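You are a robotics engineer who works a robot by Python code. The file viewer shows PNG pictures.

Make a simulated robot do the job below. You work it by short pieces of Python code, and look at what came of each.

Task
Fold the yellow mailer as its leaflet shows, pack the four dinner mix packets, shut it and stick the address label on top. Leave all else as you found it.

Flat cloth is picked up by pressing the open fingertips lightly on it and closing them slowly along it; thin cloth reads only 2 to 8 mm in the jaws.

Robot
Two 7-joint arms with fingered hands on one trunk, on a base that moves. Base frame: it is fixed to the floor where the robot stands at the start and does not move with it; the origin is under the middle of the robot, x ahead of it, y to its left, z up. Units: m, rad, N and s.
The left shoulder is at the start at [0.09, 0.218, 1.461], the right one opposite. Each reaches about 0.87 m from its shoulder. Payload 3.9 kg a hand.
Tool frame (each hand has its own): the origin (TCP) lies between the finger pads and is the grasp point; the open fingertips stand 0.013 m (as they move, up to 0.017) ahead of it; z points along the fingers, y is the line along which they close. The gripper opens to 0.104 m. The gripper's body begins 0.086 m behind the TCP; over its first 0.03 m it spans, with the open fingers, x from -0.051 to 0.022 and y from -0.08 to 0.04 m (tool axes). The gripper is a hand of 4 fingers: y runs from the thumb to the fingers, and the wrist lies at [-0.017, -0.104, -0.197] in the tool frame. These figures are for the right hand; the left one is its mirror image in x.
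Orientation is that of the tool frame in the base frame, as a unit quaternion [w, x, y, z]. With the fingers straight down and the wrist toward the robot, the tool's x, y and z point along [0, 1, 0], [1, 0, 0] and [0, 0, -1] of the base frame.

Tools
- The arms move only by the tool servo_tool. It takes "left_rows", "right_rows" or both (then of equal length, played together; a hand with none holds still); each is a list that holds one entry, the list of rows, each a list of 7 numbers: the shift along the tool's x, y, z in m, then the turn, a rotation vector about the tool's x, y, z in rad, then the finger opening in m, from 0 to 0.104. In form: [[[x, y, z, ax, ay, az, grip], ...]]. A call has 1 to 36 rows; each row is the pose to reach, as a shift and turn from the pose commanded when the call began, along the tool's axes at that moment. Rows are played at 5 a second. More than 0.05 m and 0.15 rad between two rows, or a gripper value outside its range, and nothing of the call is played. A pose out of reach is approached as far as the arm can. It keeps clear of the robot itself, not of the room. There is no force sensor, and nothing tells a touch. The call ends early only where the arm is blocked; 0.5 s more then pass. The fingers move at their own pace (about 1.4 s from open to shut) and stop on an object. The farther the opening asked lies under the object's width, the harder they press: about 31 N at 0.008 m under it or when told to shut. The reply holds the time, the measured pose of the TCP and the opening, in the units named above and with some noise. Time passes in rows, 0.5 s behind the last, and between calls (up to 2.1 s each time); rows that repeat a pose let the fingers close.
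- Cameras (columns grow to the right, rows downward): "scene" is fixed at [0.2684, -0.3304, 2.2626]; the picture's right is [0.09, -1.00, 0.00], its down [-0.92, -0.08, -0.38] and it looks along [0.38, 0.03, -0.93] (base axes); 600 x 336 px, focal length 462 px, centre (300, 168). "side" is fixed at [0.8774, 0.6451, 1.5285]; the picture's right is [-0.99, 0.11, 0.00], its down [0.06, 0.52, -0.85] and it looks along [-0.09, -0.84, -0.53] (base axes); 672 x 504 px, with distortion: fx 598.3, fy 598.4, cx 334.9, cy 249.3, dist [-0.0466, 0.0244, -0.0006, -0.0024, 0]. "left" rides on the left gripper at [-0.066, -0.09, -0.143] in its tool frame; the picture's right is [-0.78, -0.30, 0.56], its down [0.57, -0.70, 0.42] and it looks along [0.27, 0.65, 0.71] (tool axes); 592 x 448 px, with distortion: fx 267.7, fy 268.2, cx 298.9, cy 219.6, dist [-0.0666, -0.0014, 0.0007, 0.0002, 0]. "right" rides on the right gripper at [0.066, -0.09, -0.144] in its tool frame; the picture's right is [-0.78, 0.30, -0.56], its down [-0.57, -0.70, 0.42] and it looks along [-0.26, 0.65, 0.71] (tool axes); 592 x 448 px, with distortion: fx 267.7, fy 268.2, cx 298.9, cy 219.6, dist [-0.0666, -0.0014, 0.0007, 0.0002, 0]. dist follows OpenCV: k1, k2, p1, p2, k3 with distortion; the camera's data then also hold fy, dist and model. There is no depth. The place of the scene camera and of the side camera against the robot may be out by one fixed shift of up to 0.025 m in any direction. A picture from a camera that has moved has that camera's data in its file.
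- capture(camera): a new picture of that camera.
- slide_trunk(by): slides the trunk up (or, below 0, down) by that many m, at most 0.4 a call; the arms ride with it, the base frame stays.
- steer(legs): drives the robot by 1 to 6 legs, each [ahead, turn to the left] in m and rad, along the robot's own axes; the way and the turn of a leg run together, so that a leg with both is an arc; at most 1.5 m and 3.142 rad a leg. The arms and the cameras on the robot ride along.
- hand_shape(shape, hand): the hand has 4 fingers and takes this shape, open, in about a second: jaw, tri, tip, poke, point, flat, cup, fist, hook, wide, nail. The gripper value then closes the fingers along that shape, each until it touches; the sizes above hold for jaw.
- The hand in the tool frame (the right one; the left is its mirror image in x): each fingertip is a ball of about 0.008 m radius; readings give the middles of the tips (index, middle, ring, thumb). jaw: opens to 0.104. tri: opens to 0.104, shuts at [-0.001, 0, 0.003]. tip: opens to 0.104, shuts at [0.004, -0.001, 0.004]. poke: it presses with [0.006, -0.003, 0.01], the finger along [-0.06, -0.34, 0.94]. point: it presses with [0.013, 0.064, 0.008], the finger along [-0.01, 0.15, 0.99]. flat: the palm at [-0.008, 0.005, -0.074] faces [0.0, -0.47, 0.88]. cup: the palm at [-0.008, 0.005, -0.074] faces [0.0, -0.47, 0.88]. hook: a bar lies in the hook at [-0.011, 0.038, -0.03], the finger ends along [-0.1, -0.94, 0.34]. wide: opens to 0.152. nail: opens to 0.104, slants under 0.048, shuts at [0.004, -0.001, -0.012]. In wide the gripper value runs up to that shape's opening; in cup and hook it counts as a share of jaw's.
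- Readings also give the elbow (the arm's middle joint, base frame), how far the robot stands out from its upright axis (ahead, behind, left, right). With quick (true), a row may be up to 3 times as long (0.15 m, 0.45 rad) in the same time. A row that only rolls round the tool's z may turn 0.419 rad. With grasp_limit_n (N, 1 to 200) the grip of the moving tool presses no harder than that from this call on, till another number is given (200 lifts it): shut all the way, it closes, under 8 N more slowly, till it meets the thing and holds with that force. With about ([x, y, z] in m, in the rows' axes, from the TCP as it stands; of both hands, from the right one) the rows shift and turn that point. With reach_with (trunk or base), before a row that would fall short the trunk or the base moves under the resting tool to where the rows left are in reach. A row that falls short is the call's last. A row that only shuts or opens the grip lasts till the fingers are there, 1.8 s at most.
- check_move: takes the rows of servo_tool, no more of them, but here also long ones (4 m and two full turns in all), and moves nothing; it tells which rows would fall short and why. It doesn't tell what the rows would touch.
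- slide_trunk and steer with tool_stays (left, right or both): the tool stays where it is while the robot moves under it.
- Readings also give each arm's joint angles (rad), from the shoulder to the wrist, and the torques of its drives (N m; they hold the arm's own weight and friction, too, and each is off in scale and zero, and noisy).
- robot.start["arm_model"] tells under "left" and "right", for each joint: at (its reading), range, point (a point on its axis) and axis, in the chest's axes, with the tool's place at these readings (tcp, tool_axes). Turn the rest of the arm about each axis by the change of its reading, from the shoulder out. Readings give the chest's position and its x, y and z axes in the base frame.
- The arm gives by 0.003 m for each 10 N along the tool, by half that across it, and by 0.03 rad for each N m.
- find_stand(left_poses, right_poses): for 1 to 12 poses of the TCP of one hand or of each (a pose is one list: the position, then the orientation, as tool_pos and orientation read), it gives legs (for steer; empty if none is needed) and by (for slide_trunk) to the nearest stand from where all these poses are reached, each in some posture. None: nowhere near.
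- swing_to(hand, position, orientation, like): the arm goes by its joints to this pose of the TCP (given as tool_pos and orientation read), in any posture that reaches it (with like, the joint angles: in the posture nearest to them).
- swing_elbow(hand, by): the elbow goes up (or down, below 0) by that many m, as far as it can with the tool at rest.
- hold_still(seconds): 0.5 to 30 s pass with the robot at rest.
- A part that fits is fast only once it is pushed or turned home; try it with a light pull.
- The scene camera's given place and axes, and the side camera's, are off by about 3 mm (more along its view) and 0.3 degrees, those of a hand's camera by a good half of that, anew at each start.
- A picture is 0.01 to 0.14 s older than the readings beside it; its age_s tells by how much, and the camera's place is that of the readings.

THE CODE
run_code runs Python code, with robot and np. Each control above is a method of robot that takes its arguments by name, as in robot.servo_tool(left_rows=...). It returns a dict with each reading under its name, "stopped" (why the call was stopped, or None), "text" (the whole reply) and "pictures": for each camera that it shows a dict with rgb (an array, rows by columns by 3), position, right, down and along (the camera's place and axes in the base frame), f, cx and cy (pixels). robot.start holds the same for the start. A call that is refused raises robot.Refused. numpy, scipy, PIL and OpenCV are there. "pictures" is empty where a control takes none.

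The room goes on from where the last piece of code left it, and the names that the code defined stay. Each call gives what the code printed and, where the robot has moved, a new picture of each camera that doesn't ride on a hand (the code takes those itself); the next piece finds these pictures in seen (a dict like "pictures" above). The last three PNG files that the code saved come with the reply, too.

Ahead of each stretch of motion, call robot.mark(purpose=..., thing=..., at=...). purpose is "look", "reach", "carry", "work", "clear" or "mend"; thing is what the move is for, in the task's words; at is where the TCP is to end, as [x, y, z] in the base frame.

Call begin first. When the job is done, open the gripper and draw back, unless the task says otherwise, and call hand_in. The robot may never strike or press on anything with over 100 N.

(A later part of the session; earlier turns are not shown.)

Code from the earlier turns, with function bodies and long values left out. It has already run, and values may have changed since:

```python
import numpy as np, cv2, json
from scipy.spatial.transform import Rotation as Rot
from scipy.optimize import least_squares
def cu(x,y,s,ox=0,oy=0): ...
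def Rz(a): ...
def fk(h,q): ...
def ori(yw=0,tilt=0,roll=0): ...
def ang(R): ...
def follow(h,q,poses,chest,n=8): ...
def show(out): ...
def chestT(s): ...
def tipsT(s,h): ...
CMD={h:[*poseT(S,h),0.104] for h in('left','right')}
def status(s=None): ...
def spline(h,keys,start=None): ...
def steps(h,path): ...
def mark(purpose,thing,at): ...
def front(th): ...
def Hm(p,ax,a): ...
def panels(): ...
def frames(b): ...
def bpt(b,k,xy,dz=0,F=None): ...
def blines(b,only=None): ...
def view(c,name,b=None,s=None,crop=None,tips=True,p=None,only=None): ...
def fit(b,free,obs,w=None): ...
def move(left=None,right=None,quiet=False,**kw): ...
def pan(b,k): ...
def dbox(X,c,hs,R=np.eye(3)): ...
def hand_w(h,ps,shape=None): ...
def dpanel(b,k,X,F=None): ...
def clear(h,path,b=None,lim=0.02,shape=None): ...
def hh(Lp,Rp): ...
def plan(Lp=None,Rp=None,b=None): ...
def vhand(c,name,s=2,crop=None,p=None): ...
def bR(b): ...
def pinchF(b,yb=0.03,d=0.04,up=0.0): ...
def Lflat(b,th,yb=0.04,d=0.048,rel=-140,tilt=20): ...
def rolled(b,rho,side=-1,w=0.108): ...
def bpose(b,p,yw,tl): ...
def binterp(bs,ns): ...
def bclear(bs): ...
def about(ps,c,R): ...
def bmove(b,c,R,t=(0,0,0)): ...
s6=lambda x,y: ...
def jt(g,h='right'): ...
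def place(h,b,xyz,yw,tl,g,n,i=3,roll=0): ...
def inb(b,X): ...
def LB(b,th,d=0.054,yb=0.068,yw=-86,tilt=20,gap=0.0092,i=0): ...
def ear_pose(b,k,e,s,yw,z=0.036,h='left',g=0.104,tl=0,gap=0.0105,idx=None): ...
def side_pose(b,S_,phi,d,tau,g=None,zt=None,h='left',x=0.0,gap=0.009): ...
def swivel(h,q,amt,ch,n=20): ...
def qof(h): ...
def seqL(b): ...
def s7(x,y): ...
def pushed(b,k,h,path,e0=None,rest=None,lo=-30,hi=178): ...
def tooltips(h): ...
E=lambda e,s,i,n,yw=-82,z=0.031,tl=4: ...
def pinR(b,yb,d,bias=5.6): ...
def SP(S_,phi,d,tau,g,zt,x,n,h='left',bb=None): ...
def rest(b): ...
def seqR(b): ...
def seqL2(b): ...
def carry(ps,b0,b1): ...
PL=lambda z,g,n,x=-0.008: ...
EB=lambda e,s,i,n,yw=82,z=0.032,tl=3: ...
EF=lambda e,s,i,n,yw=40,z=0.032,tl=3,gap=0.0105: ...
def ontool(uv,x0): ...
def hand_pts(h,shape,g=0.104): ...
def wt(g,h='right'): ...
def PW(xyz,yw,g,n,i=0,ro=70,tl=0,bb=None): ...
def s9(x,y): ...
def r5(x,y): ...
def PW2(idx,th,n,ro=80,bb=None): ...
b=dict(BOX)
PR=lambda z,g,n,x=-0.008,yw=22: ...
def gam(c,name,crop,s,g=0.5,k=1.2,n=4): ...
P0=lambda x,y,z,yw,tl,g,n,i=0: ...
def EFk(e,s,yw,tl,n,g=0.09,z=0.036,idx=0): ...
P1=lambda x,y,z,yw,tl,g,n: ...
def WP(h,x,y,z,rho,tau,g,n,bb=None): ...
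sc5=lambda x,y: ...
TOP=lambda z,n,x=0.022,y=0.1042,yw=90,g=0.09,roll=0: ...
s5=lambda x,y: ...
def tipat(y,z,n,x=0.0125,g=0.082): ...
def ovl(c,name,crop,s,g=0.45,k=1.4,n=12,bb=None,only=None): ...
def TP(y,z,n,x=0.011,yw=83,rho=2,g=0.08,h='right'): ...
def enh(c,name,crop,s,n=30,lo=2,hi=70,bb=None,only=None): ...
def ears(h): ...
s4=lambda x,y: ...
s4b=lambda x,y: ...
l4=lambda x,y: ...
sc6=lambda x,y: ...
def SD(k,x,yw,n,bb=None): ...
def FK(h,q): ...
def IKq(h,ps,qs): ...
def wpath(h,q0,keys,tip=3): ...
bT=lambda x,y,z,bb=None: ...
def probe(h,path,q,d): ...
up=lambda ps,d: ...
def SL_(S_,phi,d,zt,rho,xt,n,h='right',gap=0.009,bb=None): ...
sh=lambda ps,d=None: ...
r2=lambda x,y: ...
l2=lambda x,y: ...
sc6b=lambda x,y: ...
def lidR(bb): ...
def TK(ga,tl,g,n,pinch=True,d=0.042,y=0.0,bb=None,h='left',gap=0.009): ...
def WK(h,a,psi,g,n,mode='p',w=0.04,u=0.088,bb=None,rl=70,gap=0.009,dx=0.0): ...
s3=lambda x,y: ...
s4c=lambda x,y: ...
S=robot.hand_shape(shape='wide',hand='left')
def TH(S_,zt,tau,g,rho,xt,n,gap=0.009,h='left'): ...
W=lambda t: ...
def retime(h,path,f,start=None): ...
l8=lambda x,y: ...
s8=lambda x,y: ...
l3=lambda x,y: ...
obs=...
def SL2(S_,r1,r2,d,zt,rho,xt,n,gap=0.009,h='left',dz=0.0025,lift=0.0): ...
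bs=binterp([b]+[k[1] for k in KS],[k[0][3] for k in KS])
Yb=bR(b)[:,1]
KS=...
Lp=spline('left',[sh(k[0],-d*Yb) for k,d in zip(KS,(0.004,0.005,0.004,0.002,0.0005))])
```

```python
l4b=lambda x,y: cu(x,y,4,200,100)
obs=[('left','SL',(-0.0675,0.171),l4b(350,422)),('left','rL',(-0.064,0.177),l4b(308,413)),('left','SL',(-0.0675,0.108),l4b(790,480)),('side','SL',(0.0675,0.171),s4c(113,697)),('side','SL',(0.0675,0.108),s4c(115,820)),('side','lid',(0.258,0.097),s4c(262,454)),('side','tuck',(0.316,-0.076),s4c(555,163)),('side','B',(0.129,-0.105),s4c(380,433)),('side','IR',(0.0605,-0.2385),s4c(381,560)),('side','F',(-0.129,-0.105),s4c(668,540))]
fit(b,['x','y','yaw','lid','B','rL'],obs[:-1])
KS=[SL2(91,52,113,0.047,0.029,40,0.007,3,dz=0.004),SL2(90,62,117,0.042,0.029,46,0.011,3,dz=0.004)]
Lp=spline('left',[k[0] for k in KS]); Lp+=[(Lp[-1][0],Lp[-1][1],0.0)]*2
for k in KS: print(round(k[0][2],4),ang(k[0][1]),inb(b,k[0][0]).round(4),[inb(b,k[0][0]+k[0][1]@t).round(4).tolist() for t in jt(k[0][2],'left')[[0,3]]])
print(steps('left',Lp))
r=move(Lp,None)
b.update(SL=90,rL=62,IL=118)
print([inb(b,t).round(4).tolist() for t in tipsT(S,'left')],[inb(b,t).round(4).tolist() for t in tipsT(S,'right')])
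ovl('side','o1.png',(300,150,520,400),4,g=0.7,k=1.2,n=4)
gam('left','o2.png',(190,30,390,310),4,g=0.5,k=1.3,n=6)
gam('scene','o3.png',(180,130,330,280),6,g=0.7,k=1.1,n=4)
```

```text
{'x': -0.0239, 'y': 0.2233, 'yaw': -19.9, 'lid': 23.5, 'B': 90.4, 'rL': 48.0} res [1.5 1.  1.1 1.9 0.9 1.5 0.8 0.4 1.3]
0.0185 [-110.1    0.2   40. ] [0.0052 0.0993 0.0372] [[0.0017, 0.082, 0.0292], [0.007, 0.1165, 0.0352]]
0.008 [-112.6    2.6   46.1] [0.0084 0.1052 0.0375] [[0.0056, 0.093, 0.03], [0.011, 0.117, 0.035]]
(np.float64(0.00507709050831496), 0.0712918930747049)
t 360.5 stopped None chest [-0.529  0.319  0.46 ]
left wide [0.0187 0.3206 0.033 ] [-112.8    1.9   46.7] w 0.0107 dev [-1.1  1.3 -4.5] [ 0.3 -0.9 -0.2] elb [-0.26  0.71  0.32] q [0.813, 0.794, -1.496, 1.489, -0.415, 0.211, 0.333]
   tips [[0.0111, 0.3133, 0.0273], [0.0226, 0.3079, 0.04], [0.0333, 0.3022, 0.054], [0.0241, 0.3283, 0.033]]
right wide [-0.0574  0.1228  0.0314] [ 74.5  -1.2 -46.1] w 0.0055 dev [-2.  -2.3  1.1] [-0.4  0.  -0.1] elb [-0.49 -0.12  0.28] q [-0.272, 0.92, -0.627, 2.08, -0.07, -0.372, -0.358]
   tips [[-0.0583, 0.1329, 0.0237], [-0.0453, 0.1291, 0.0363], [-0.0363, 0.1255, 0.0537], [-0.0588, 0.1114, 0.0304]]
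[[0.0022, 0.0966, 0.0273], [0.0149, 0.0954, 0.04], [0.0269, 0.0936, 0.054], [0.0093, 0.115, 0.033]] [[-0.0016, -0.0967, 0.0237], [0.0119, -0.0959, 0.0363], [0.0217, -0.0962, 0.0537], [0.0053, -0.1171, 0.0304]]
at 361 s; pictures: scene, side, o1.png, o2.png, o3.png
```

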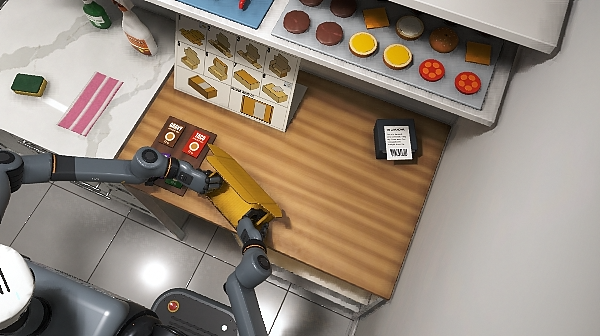

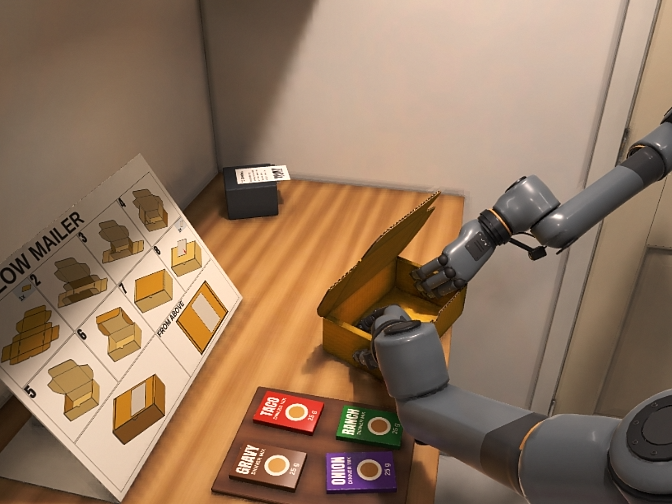

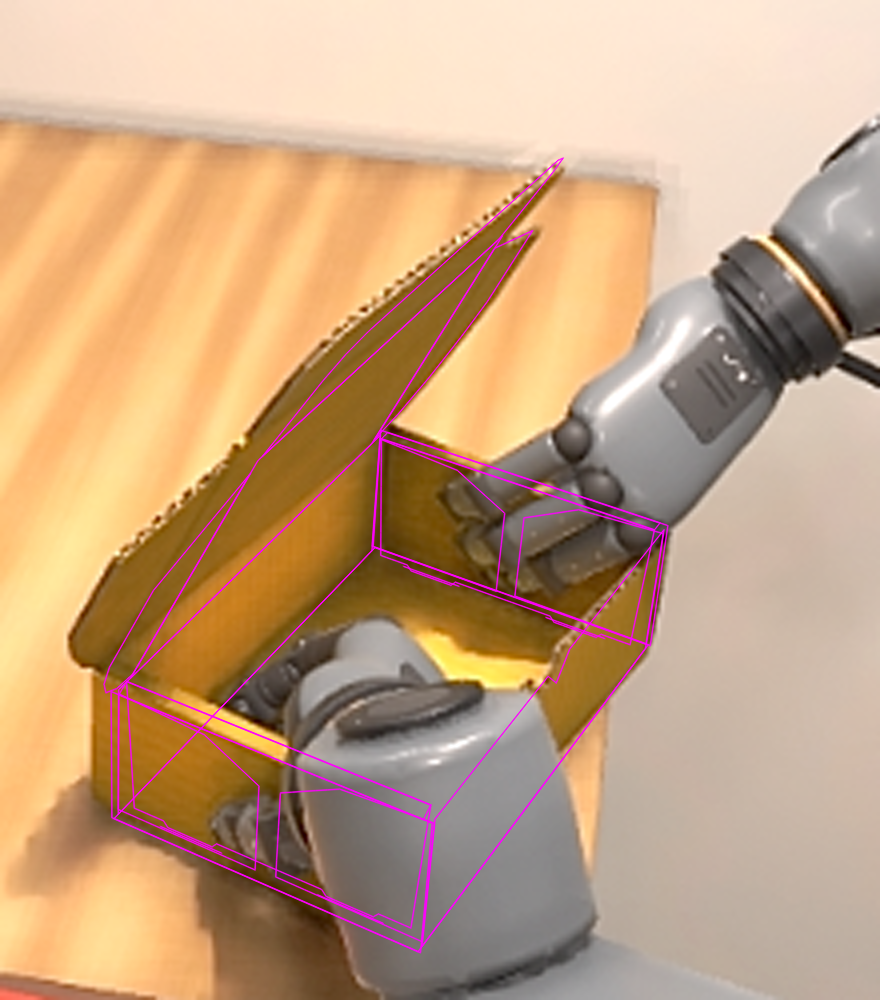

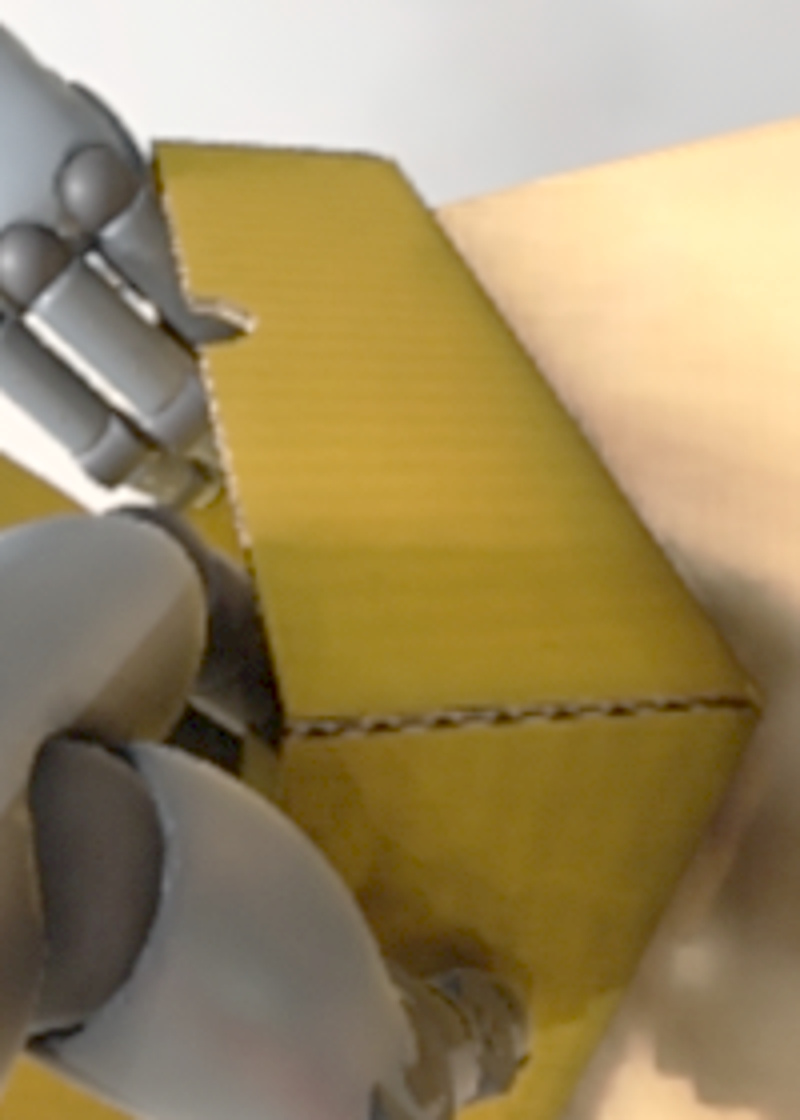

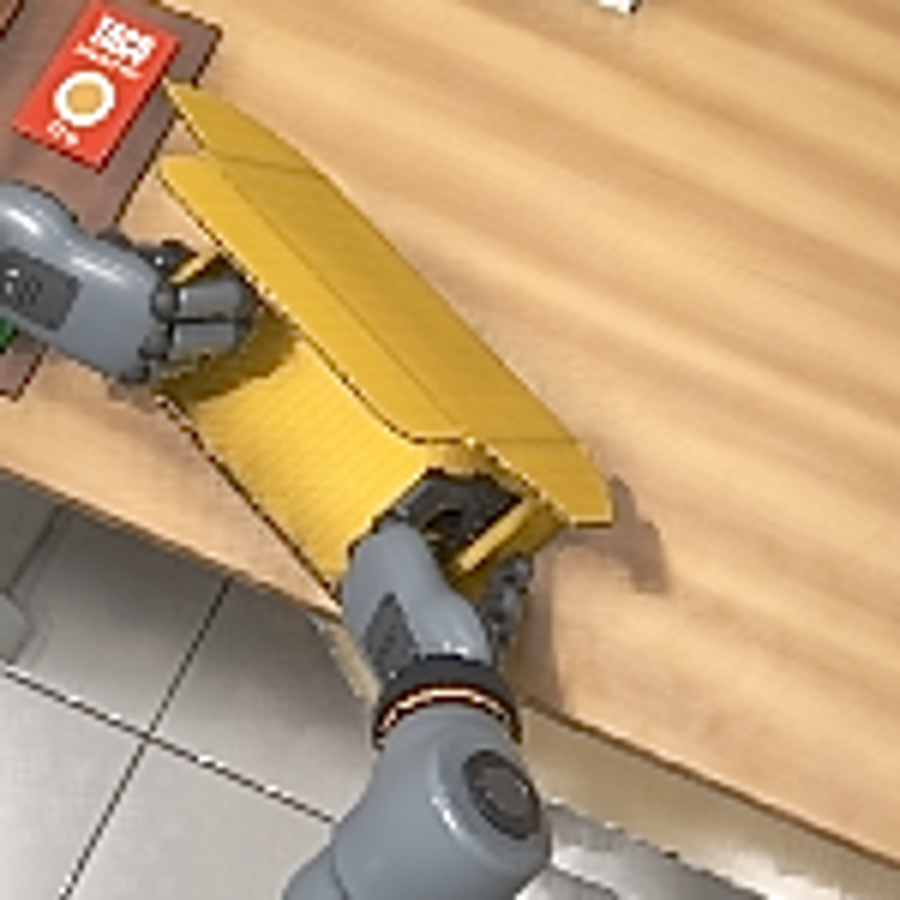

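```python
l4=lambda x,y: cu(x,y,4,190,30)
obs=[('left','SL',(-0.0675,0.171),l4(287,732)),('left','SL',(-0.0675,0.108),l4(762,706)),('left','F',(-0.129,-0.105),l4(155,142)),('left','SR',(-0.0675,-0.108),l4(394,158)),('side','SL',(0.0675,0.171),s4c(92,672)),('side','SL',(0.0675,0.108),s4c(94,798)),('side','lid',(0.258,0.097),s4c(241,440)),('side','tuck',(0.316,-0.076),s4c(560,162)),('side','B',(0.129,-0.105),s4c(388,428)),('side','IR',(0.0605,-0.2385),s4c(385,558)),
('scene','wL',(0.232,0.151),sc6b(166,84)),('scene','wR',(0.232,-0.151),sc6b(570,527)),('scene','lid',(0.258,-0.097),sc6b(470,440))]
fit(b,['x','y','yaw','lid','B','F','tuck'],obs)
# correct my record of the left command after the blocked stop
Dl=Rot.from_rotvec(np.radians([0.1,-1.0,-0.1])).as_matrix(); pr_=np.array([0.0189,0.424,0.0985])
CMD['left'][0]=pr_+np.array([-0.0016,-0.0001,-0.0028])+Dl@(CMD['left'][0]-pr_); CMD['left'][1]=Dl@CMD['left'][1]
status()
cp,cR=chestT(S)
for yw in (-10,-3,4):
  bt=dict(b,x=-0.012,y=0.228,yaw=yw,B=86,lid=0,tuck=45)
  for h,qs in (('left',[0.9,0.8,-1.5,1.5,-0.3,0.2,2.4]),('right',[0.3,1.0,-1.2,1.9,0.3,0.1,1.9])):
    K=[WK(h,0,10,0.03,1,bb=bt,rl=62),WK(h,70,46,0,1,bb=bt,rl=62),WK(h,110,-3,None,1,'t',0.042,0.088,bb=bt,rl=62)]
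    print(yw,h,[IKq(h,k[0],qs).round(2).tolist() for k in K])
```

```text
{'x': -0.0187, 'y': 0.222, 'yaw': -23.5, 'lid': 21.7, 'B': 91.8, 'F': 88.9, 'tuck': 8.1} res [1.8 3.1 1.8 2.1 0.7 0.6 2.5 0.3 1.3 1.4 1.8 0.2 0.6]
t 360.5 stopped None chest [-0.529  0.319  0.46 ]
left wide [0.0187 0.3206 0.033 ] [-112.8    1.9   46.7] w 0.0107 dev [-0.4  1.3 -1.6] [ 0.2  0.1 -0.1] elb [-0.26  0.71  0.32] q [0.813, 0.794, -1.496, 1.489, -0.415, 0.211, 0.333]
   tips [[0.0111, 0.3133, 0.0273], [0.0226, 0.3079, 0.04], [0.0333, 0.3022, 0.054], [0.0241, 0.3283, 0.033]]
right wide [-0.0574  0.1228  0.0314] [ 74.5  -1.2 -46.1] w 0.0055 dev [-2.  -2.3  1.1] [-0.4  0.  -0.1] elb [-0.49 -0.12  0.28] q [-0.272, 0.92, -0.627, 2.08, -0.07, -0.372, -0.358]
   tips [[-0.0583, 0.1329, 0.0237], [-0.0453, 0.1291, 0.0363], [-0.0363, 0.1255, 0.0537], [-0.0588, 0.1114, 0.0304]]
-10 left [[0.82, 0.91, -1.33, 1.53, -0.12, 0.08, 2.57], [0.51, 0.74, -1.17, 1.9, -0.37, -0.92, 2.69], [0.93, 0.83, -1.43, 1.43, -0.13, 0.28, 2.56]]
-10 right [[-0.07, 1.25, -0.53, 1.93, 0.36, -0.05, 1.98], [-0.24, 0.78, -0.51, 2.15, -0.52, -0.88, 2.54], [0.25, 1.36, -0.9, 1.88, 0.4, 0.14, 2.0]]
-3 left [[0.69, 0.95, -1.23, 1.68, -0.14, -0.1, 2.55], [0.46, 0.68, -1.16, 1.93, -0.43, -1.08, 2.71], [0.83, 0.89, -1.36, 1.58, -0.14, 0.1, 2.56]]
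-3 right [[0.22, 1.36, -0.84, 1.81, 0.43, 0.12, 2.02], [-0.28, 0.58, -0.37, 2.13, -0.34, -0.71, 2.14], [0.56, 1.39, -1.22, 1.76, 0.38, 0.32, 2.08]]
4 left [[0.55, 0.97, -1.13, 1.8, -0.21, -0.27, 2.58], [0.28, 0.52, -1.04, 1.93, -0.57, -1.18, 2.6], [0.72, 0.92, -1.28, 1.71, -0.17, -0.07, 2.56]]
4 right [[0.54, 1.38, -1.18, 1.67, 0.41, 0.3, 2.1], [-0.23, 0.63, -0.34, 2.1, -0.14, -0.63, 1.99], [0.8, 1.34, -1.48, 1.62, 0.34, 0.48, 2.15]]
at 361 s; pictures: none, as the robot has not moved
```

```python
b1=dict(b,x=-0.012,y=0.228,yaw=-3.0)
bs=binterp([b,b1],[6])
Lc=[carry(CMD['left'],b,x) for x in bs]; Rc=[carry(CMD['right'],b,x) for x in bs]
plan(Lc,Rc,None)
mark('carry','mailer',Lc[-1][0])
r=move(Lc,Rc)
b.update(b1)
ovl('side','o1.png',(300,150,520,400),4,g=0.7,k=1.2,n=4)
ovl('scene','o2.png',(180,120,330,270),6,g=0.7,k=1.1,n=4)
ovl('left','o3.png',(190,30,390,310),4,g=0.5,k=1.3,n=6)
```

```text
left n 6 steps [0.008 0.086]
  err 0.000 ymin 0.41 marg 0.77
  q [ 0.67  0.83 -1.46  1.74 -0.45 -0.28  0.43] err 0.000 elb [-0.3   0.73  0.3 ] wr [-0.14  0.45  0.18] ymin 0.41 marg 0.77 j4
right n 6 steps [0.01  0.086]
  err 0.000 ymin -0.16 marg 0.45
  q [ 0.26  1.28 -1.09  1.92  0.3   0.02 -0.45] err 0.000 elb [-0.37 -0.16  0.36] wr [-0.13  0.01  0.18] ymin -0.16 marg 0.59 j4
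every row is in reach
left 
  left near: table 19mm(itip@0)
  right near: table 14mm(itip@4)
  hand-hand (np.float64(0.105), 'rpip', 'rpip', 0)
t 362.2 stopped None chest [-0.529  0.319  0.46 ]
left wide [-0.0124  0.3345  0.0337] [-92.6   2.2  46.6] w 0.0108 dev [-1.7  2.1 -0.9] [-0.   0.4 -0.3] elb [-0.3   0.73  0.3 ] q [0.66, 0.838, -1.456, 1.742, -0.443, -0.272, 0.414]
   tips [[-0.017, 0.325, 0.028], [-0.0043, 0.3239, 0.0407], [0.0081, 0.3226, 0.0569], [-0.01, 0.3435, 0.0337]]
right wide [-0.0129  0.1236  0.032 ] [ 94.7  -1.2 -46.3] w 0.0057 dev [-0.4 -0.7  1.7] [-0.3 -0.3 -0.3] elb [-0.38 -0.17  0.36] q [0.237, 1.276, -1.068, 1.932, 0.281, 0.003, -0.44]
   tips [[-0.0172, 0.1328, 0.0243], [-0.0037, 0.1337, 0.037], [0.0084, 0.1338, 0.054], [-0.0108, 0.1137, 0.0307]]
Traceback (most recent call last):
  File "code244", line 8, in <module>
    ovl('side','o1.png',(300,150,520,400),4,g=0.7,k=1.2,n=4)
    ~~~^^^^^^^^^^^^^^^^^^^^^^^^^^^^^^^^^^^^^^^^^^^^^^^^^^^^^
  File "code164", line 8, in ovl
    overlay(q,[],name,s,crop,lines=blines(bb or b,only))
    ~~~~~~~^^^^^^^^^^^^^^^^^^^^^^^^^^^^^^^^^^^^^^^^^^^^^
  File "code6", line 29, in overlay
    if proj(p,Q).min()<-5000: continue
       ~~~~^^^^^
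  File "code4", line 11, in proj
    Y=(X-p['position'])@Rc(p).T
                        ~~^^^
TypeError: 'list' object is not callable
at 362 s; pictures: scene, side
```

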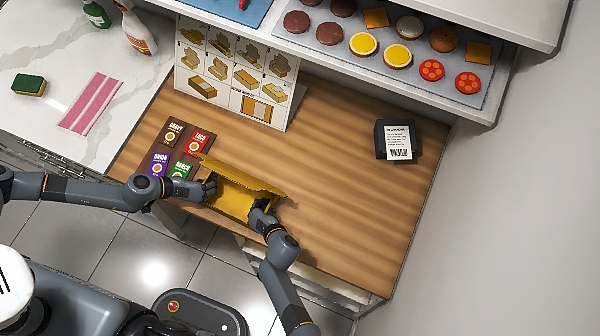

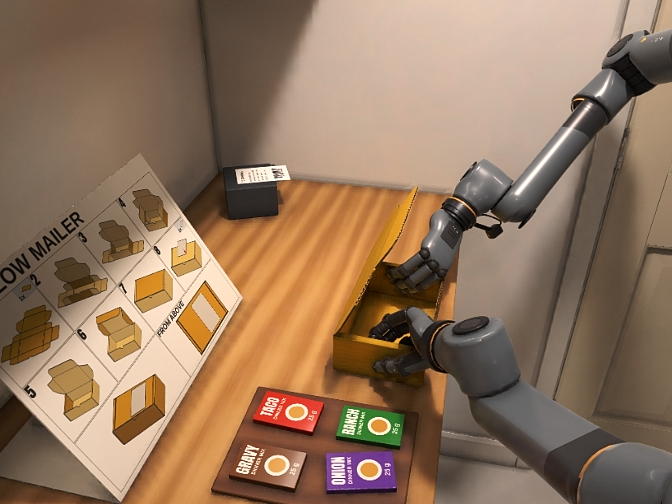

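```python
import linecache
src={k:''.join(v[2]) for k,v in linecache.cache.items() if k.startswith('code') and len(v)==4}
def Rc(p):
    R=np.array([p['right'],p['down'],p['along']],float); u,s,v=np.linalg.svd(R); return u@v
ovl('side','o1.png',(300,150,520,400),4,g=0.7,k=1.2,n=4)
ovl('scene','o2.png',(180,120,330,270),6,g=0.7,k=1.1,n=4)
ovl('left','o3.png',(190,30,390,310),4,g=0.5,k=1.3,n=6)
print([inb(b,t).round(4).tolist() for t in tipsT(S,'left')],[inb(b,t).round(4).tolist() for t in tipsT(S,'right')])
```

```text
[[-0.0101, 0.0966, 0.028], [0.0027, 0.0962, 0.0407], [0.0151, 0.0956, 0.0569], [-0.004, 0.1155, 0.0337]] [[-0.0002, -0.0953, 0.0243], [0.0132, -0.0938, 0.037], [0.0253, -0.093, 0.054], [0.0072, -0.1141, 0.0307]]
at 362 s; pictures: o1.png, o2.png, o3.png
```

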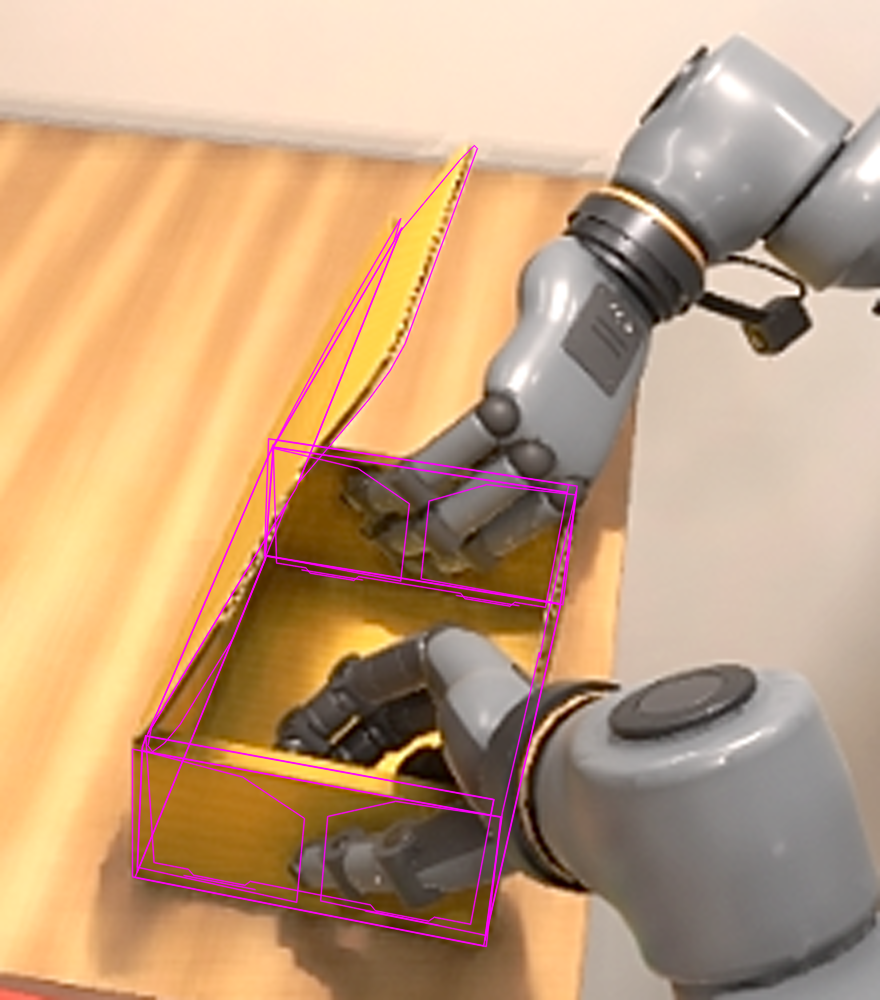

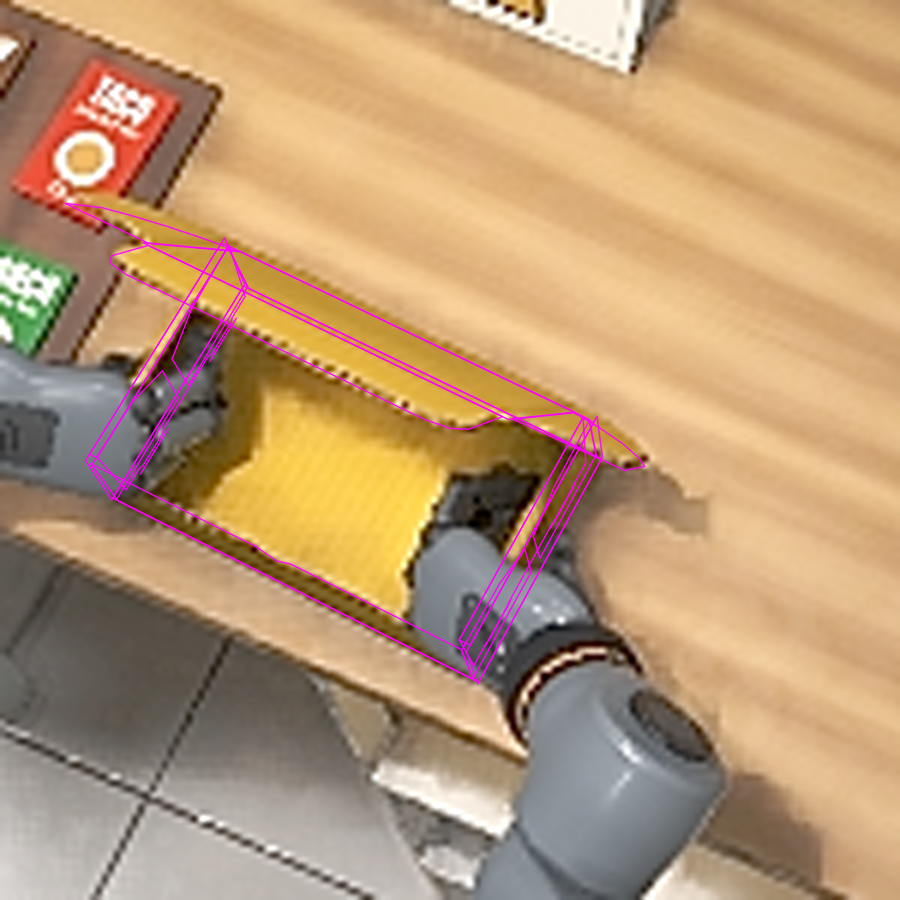

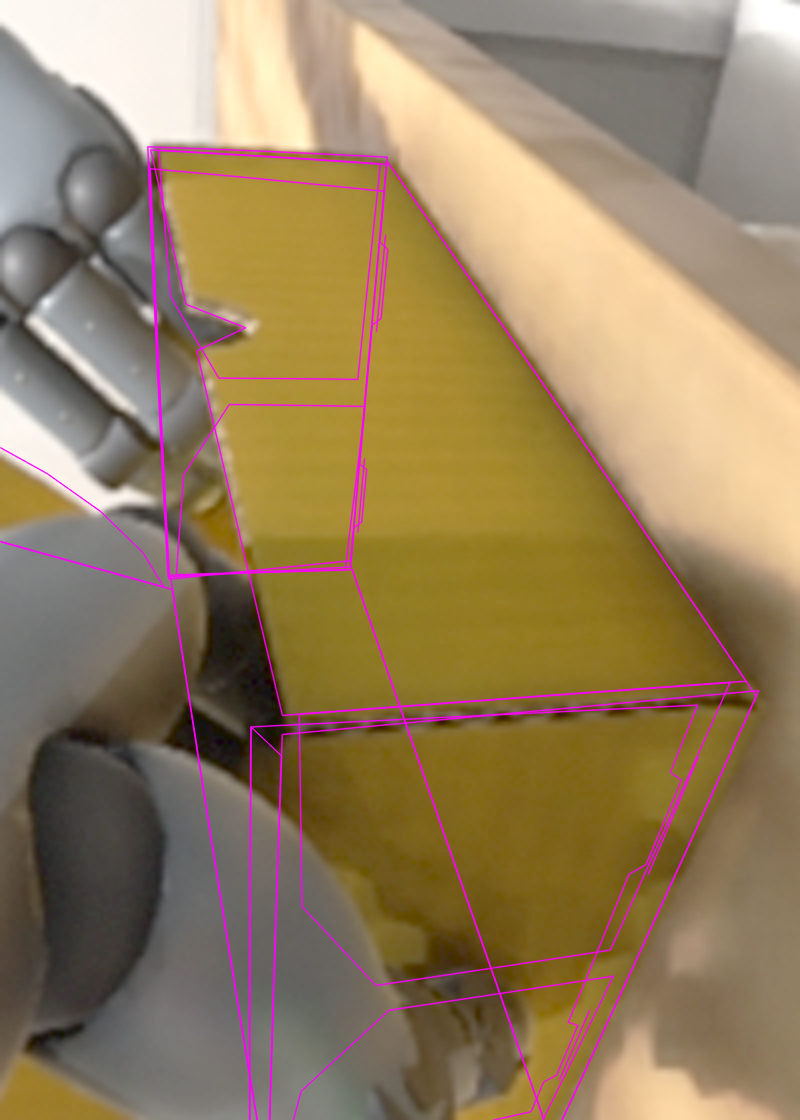

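```python
def RP(pt,rho,yw,g,n,i=2,h='right'):
    R=Rz(np.radians(b['yaw']))@Rot.from_euler('Y',-rho,degrees=True).as_matrix()@ori(yw,0)
    return (np.array(pt)-R@jt(g,h)[i],R,g,n)
def lidpt(la,u,y,gap):
    b_=dict(b,lid=la); h_,dv,nr,_=pan(b_,'lid'); return h_+u*dv+gap*nr+y*bR(b)[:,1]
p,R,g=CMD['right'][:3]
kw=dict(x=0.014,yw=86,rho=0,g=0.078)
K=[((p-0.004*R[:,2],R,0.026,2),21.7),(RP(bT(-0.004,-0.078,0.112),46,92,0.036,3),21.7),(RP(bT(0.004,0.01,0.15),46,84,0.03,4),21.7),(RP(lidpt(18,0.10,0.045,-0.009),44,80,0.03,2),18),(RP(lidpt(-16,0.10,0.05,-0.009),38,80,0.03,3),-16),(RP(lidpt(-49,0.10,0.055,-0.009),30,80,0.03,3),-49),(RP(lidpt(-49,0.10,0.055,-0.009),30,80,0.03,1),-49),(RP(lidpt(-8,0.085,0.08,-0.016),14,83,0.06,4),-8),(TP(0.106,0.108,3,**kw),-5),(TP(0.105,0.084,2,**kw),-5)]
Rp=spline('right',[k[0] for k in K]); bs=binterp([b]+[dict(b,lid=k[1]) for k in K],[k[0][3] for k in K])
Lp=spline('left',[(CMD['left'][0]-np.array([0,0,0.0025]),CMD['left'][1],0.0,3)])
plan(Lp,Rp,bs+[bs[-1]])
o=follow('right',np.array(S['right_joint angles']),[x[:2] for x in Rp],chestT(S),3); show(o[::3])
```

```text
left n 27 steps [0.001 0.   ]
  err 0.000 ymin 0.41 marg 0.77
  q [ 0.66  0.83 -1.45  1.73 -0.45 -0.28  0.41] err 0.000 elb [-0.3   0.73  0.3 ] wr [-0.14  0.45  0.17] ymin 0.41 marg 0.78 j4
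right n 27 steps [0.033 0.103]
  err 0.000 ymin -0.18 marg 0.24
  q [ 0.73  0.86 -0.99  1.85  1.36 -0.94 -0.49] err 0.000 elb [-0.25 -0.07  0.33] wr [-0.01  0.18  0.28] ymin -0.07 marg 0.66 j4
every row is in reach
left 
  left near: table 17mm(itip@2), base 13mm(itip@2), F -0mm(imcp@2), eFL -1mm(ttip@2), eBL -2mm(rtip@2), SL -5mm(ttip@0), rL 4mm(rtip@0), IL -4mm(rtip@0)
  right near: table 15mm(itip@0), base 11mm(itip@0), F -1mm(imcp@0), eFR 6mm(itip@0), eBR 3mm(ttip@0), SR -0mm(ttip@0), rR 3mm(imcp@0), IR 2mm(itip@0), lid -4mm(rtip@11), tuck 5mm(rpip@10), wL 13mm(rd@21), SL 10mm(itip@26), rL 7mm(mtip@26), IL 7mm(mtip@26), eBL 19mm(rtip@26)
  hand-hand (np.float64(0.013), 'rd', 'mtip', 26)
  q [ 0.25  1.28 -1.08  1.93  0.29  0.02 -0.44] err 0.000 elb [-0.37 -0.16  0.36] wr [-0.13  0.01  0.18] ymin -0.16 marg 0.59 j4
  q [ 0.05  1.33 -0.87  2.12  0.23 -0.13 -0.38] err 0.000 elb [-0.41 -0.18  0.37] wr [-0.16  0.02  0.22] ymin -0.18 marg 0.40 j4
  q [-0.01  1.24 -0.75  2.26  0.16 -0.35 -0.3 ] err 0.000 elb [-0.42 -0.17  0.35] wr [-0.18  0.07  0.26] ymin -0.17 marg 0.26 j4
  q [ 0.1   0.95 -0.82  2.23  0.08 -0.58 -0.25] err 0.000 elb [-0.4  -0.12  0.28] wr [-0.17  0.14  0.27] ymin -0.13 marg 0.28 j4
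  q [ 0.32  0.92 -0.86  2.13  0.32 -0.64 -0.25] err 0.000 elb [-0.34 -0.11  0.29] wr [-0.11  0.16  0.29] ymin -0.11 marg 0.38 j4
  q [ 0.59  0.89 -0.94  1.9   0.71 -0.64 -0.36] err 0.000 elb [-0.28 -0.09  0.31] wr [-0.03  0.16  0.29] ymin -0.09 marg 0.61 j4
  q [ 0.63  0.9  -0.95  1.89  0.81 -0.67 -0.38] err 0.000 elb [-0.27 -0.09  0.32] wr [-0.02  0.16  0.3 ] ymin -0.09 marg 0.62 j4
  q [ 0.68  0.98 -0.93  2.05  1.09 -0.86 -0.35] err 0.000 elb [-0.26 -0.1   0.35] wr [-0.04  0.17  0.33] ymin -0.10 marg 0.47 j4
  q [ 0.75  0.89 -0.96  1.89  1.38 -0.97 -0.46] err 0.000 elb [-0.24 -0.08  0.34] wr [-0.01  0.18  0.31] ymin -0.08 marg 0.62 j4
at 362 s; pictures: scene, side
```

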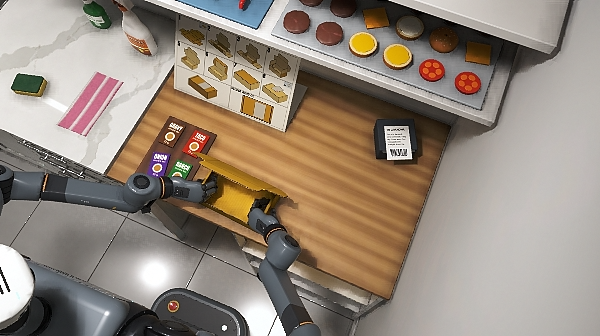

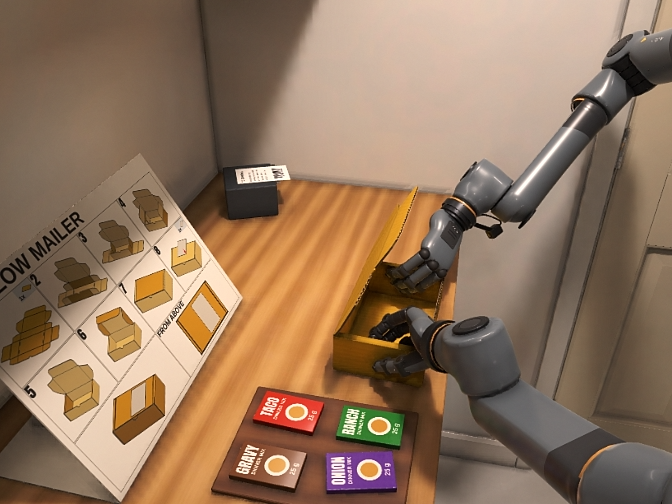

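```python
Lp=spline('left',[(CMD['left'][0]-np.array([0,0,0.002]),CMD['left'][1],0.0,3)])
mark('mend','mailer lid and left inner wall',Rp[-1][0])
r=move(Lp,Rp)
b.update(lid=-5)
ovl('side','o1.png',(280,130,520,400),3,g=0.7,k=1.2,n=4)
ovl('left','o2.png',(190,30,390,310),4,g=0.5,k=1.3,n=6)
ovl('right','o3.png',(0,0,592,448),2,g=0.5,k=1.3,n=6)
print([inb(b,t).round(4).tolist() for t in tipsT(S,'left')],[inb(b,t).round(4).tolist() for t in tipsT(S,'right')])
```

```text
t 368.0 stopped None chest [-0.529  0.319  0.46 ]
left wide [-0.0119  0.3329  0.0323] [-92.3   1.9  46.9] w 0.0107 dev [-1.2  0.4 -0.3] [ 0.3  0.1 -0. ] elb [-0.3   0.72  0.31] q [0.658, 0.829, -1.457, 1.738, -0.443, -0.288, 0.412]
   tips [[-0.0161, 0.3242, 0.0251], [-0.0043, 0.323, 0.0402], [0.0083, 0.3216, 0.054], [-0.0097, 0.3432, 0.0319]]
right wide [-0.0096  0.2855  0.088 ] [82.9 -0.4  0. ] w 0.0777 dev [-0.4 -1.3 -0. ] [-0.4  0.1 -0.1] elb [-0.25 -0.07  0.33] q [0.709, 0.853, -0.969, 1.857, 1.339, -0.956, -0.483]
   tips [[-0.0148, 0.3323, 0.0845], [0.0064, 0.3307, 0.0835], [0.0289, 0.3277, 0.0882], [-0.0157, 0.2377, 0.0854]]
[[-0.0092, 0.0958, 0.0251], [0.0027, 0.0953, 0.0402], [0.0153, 0.0946, 0.054], [-0.0038, 0.1151, 0.0319]] [[-0.0083, 0.104, 0.0845], [0.013, 0.1035, 0.0835], [0.0356, 0.1017, 0.0882], [-0.0042, 0.0095, 0.0854]]
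at 368 s; pictures: scene, side, o1.png, o2.png, o3.png
```

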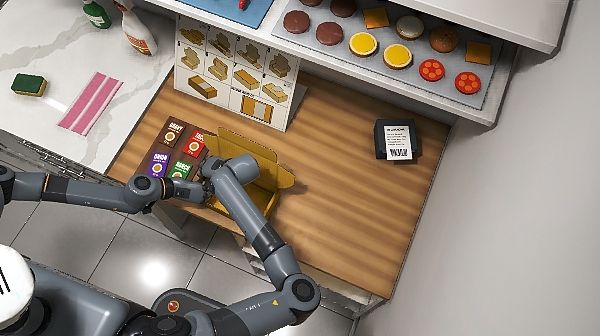

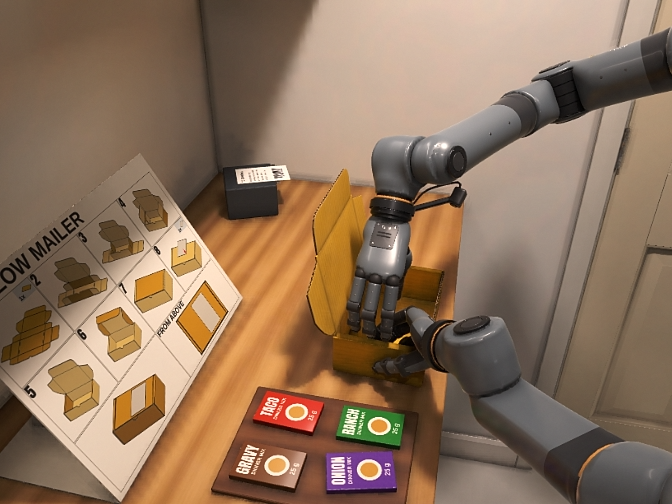

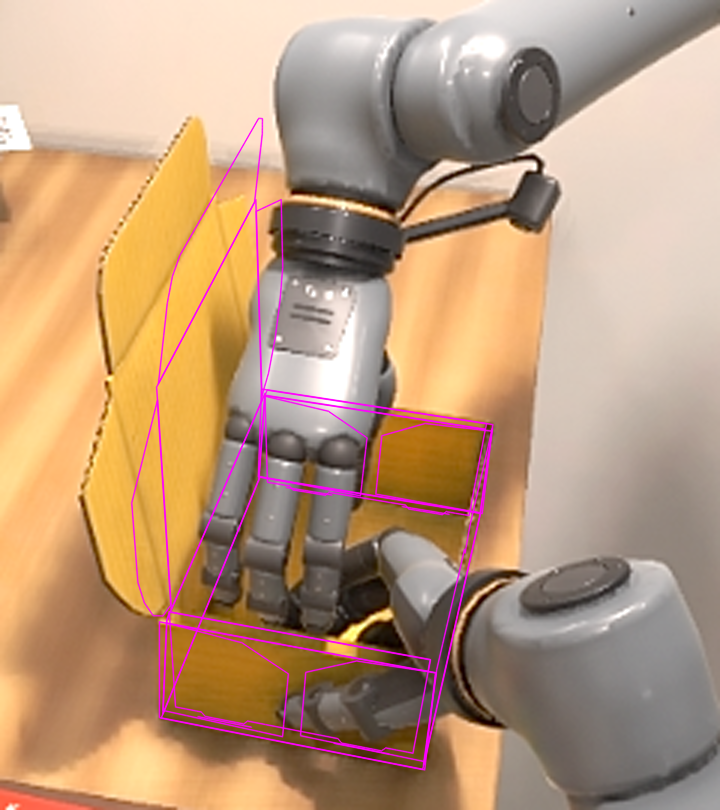

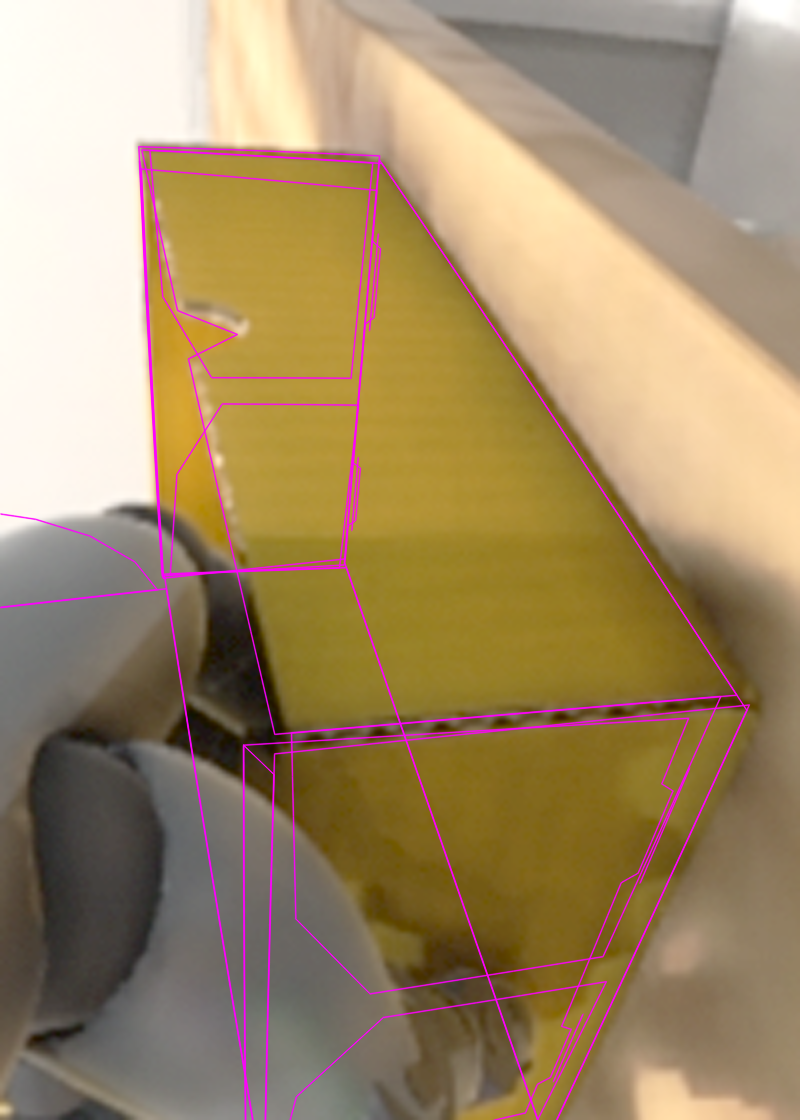

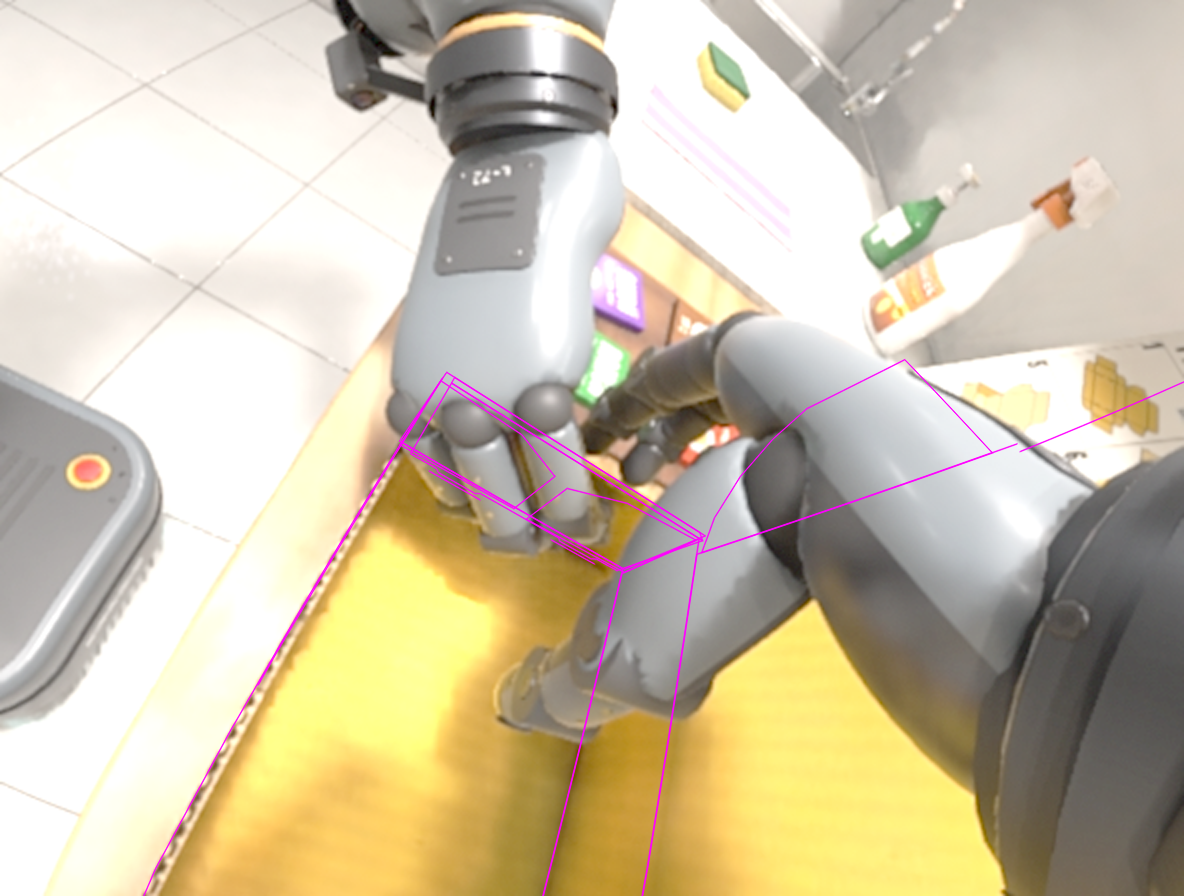

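```python
Rp=spline('right',[TP(0.104,0.0775,1,**kw),TP(0.1005,0.0675,3,**kw)])
mark('work','mailer left inner wall top',Rp[-1][0])
r=move(None,Rp)
print([inb(b,t).round(4).tolist() for t in tipsT(S,'left')],[inb(b,t).round(4).tolist() for t in tipsT(S,'right')])
gam('left','o1.png',(220,180,300,260),10,g=0.45,k=1.6,n=12)
gam('right','o2.png',(190,170,350,300),6,g=0.5,k=1.4,n=12)
```

```text
t 369.3 stopped None chest [-0.53   0.318  0.462]
left wide [-0.01    0.3341  0.0318] [-92.2   1.8  46.6] w 0.0105 dev [ 0.6  1.7 -0.8] [0.3 0.3 0.1] elb [-0.3   0.72  0.3 ] q [0.661, 0.827, -1.461, 1.733, -0.436, -0.286, 0.414]
   tips [[-0.0143, 0.3255, 0.0246], [-0.0024, 0.3243, 0.0397], [0.0103, 0.323, 0.0534], [-0.0079, 0.3445, 0.0314]]
right wide [-0.0092  0.2837  0.0782] [83.1  0.9 -0.5] w 0.0785 dev [0.2 1.4 6.7] [ 0.9 -0.6  0.1] elb [-0.25 -0.07  0.32] q [0.688, 0.85, -0.967, 1.838, 1.347, -0.923, -0.529]
   tips [[-0.014, 0.3315, 0.0749], [0.0072, 0.331, 0.0767], [0.0292, 0.3259, 0.0797], [-0.0152, 0.2359, 0.0745]]
[[-0.0074, 0.0972, 0.0246], [0.0045, 0.0967, 0.0397], [0.0173, 0.096, 0.0534], [-0.002, 0.1165, 0.0314]] [[-0.0074, 0.1032, 0.0749], [0.0138, 0.1038, 0.0767], [0.036, 0.1, 0.0797], [-0.0036, 0.0077, 0.0745]]
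at 369 s; pictures: scene, side, o1.png, o2.png
```

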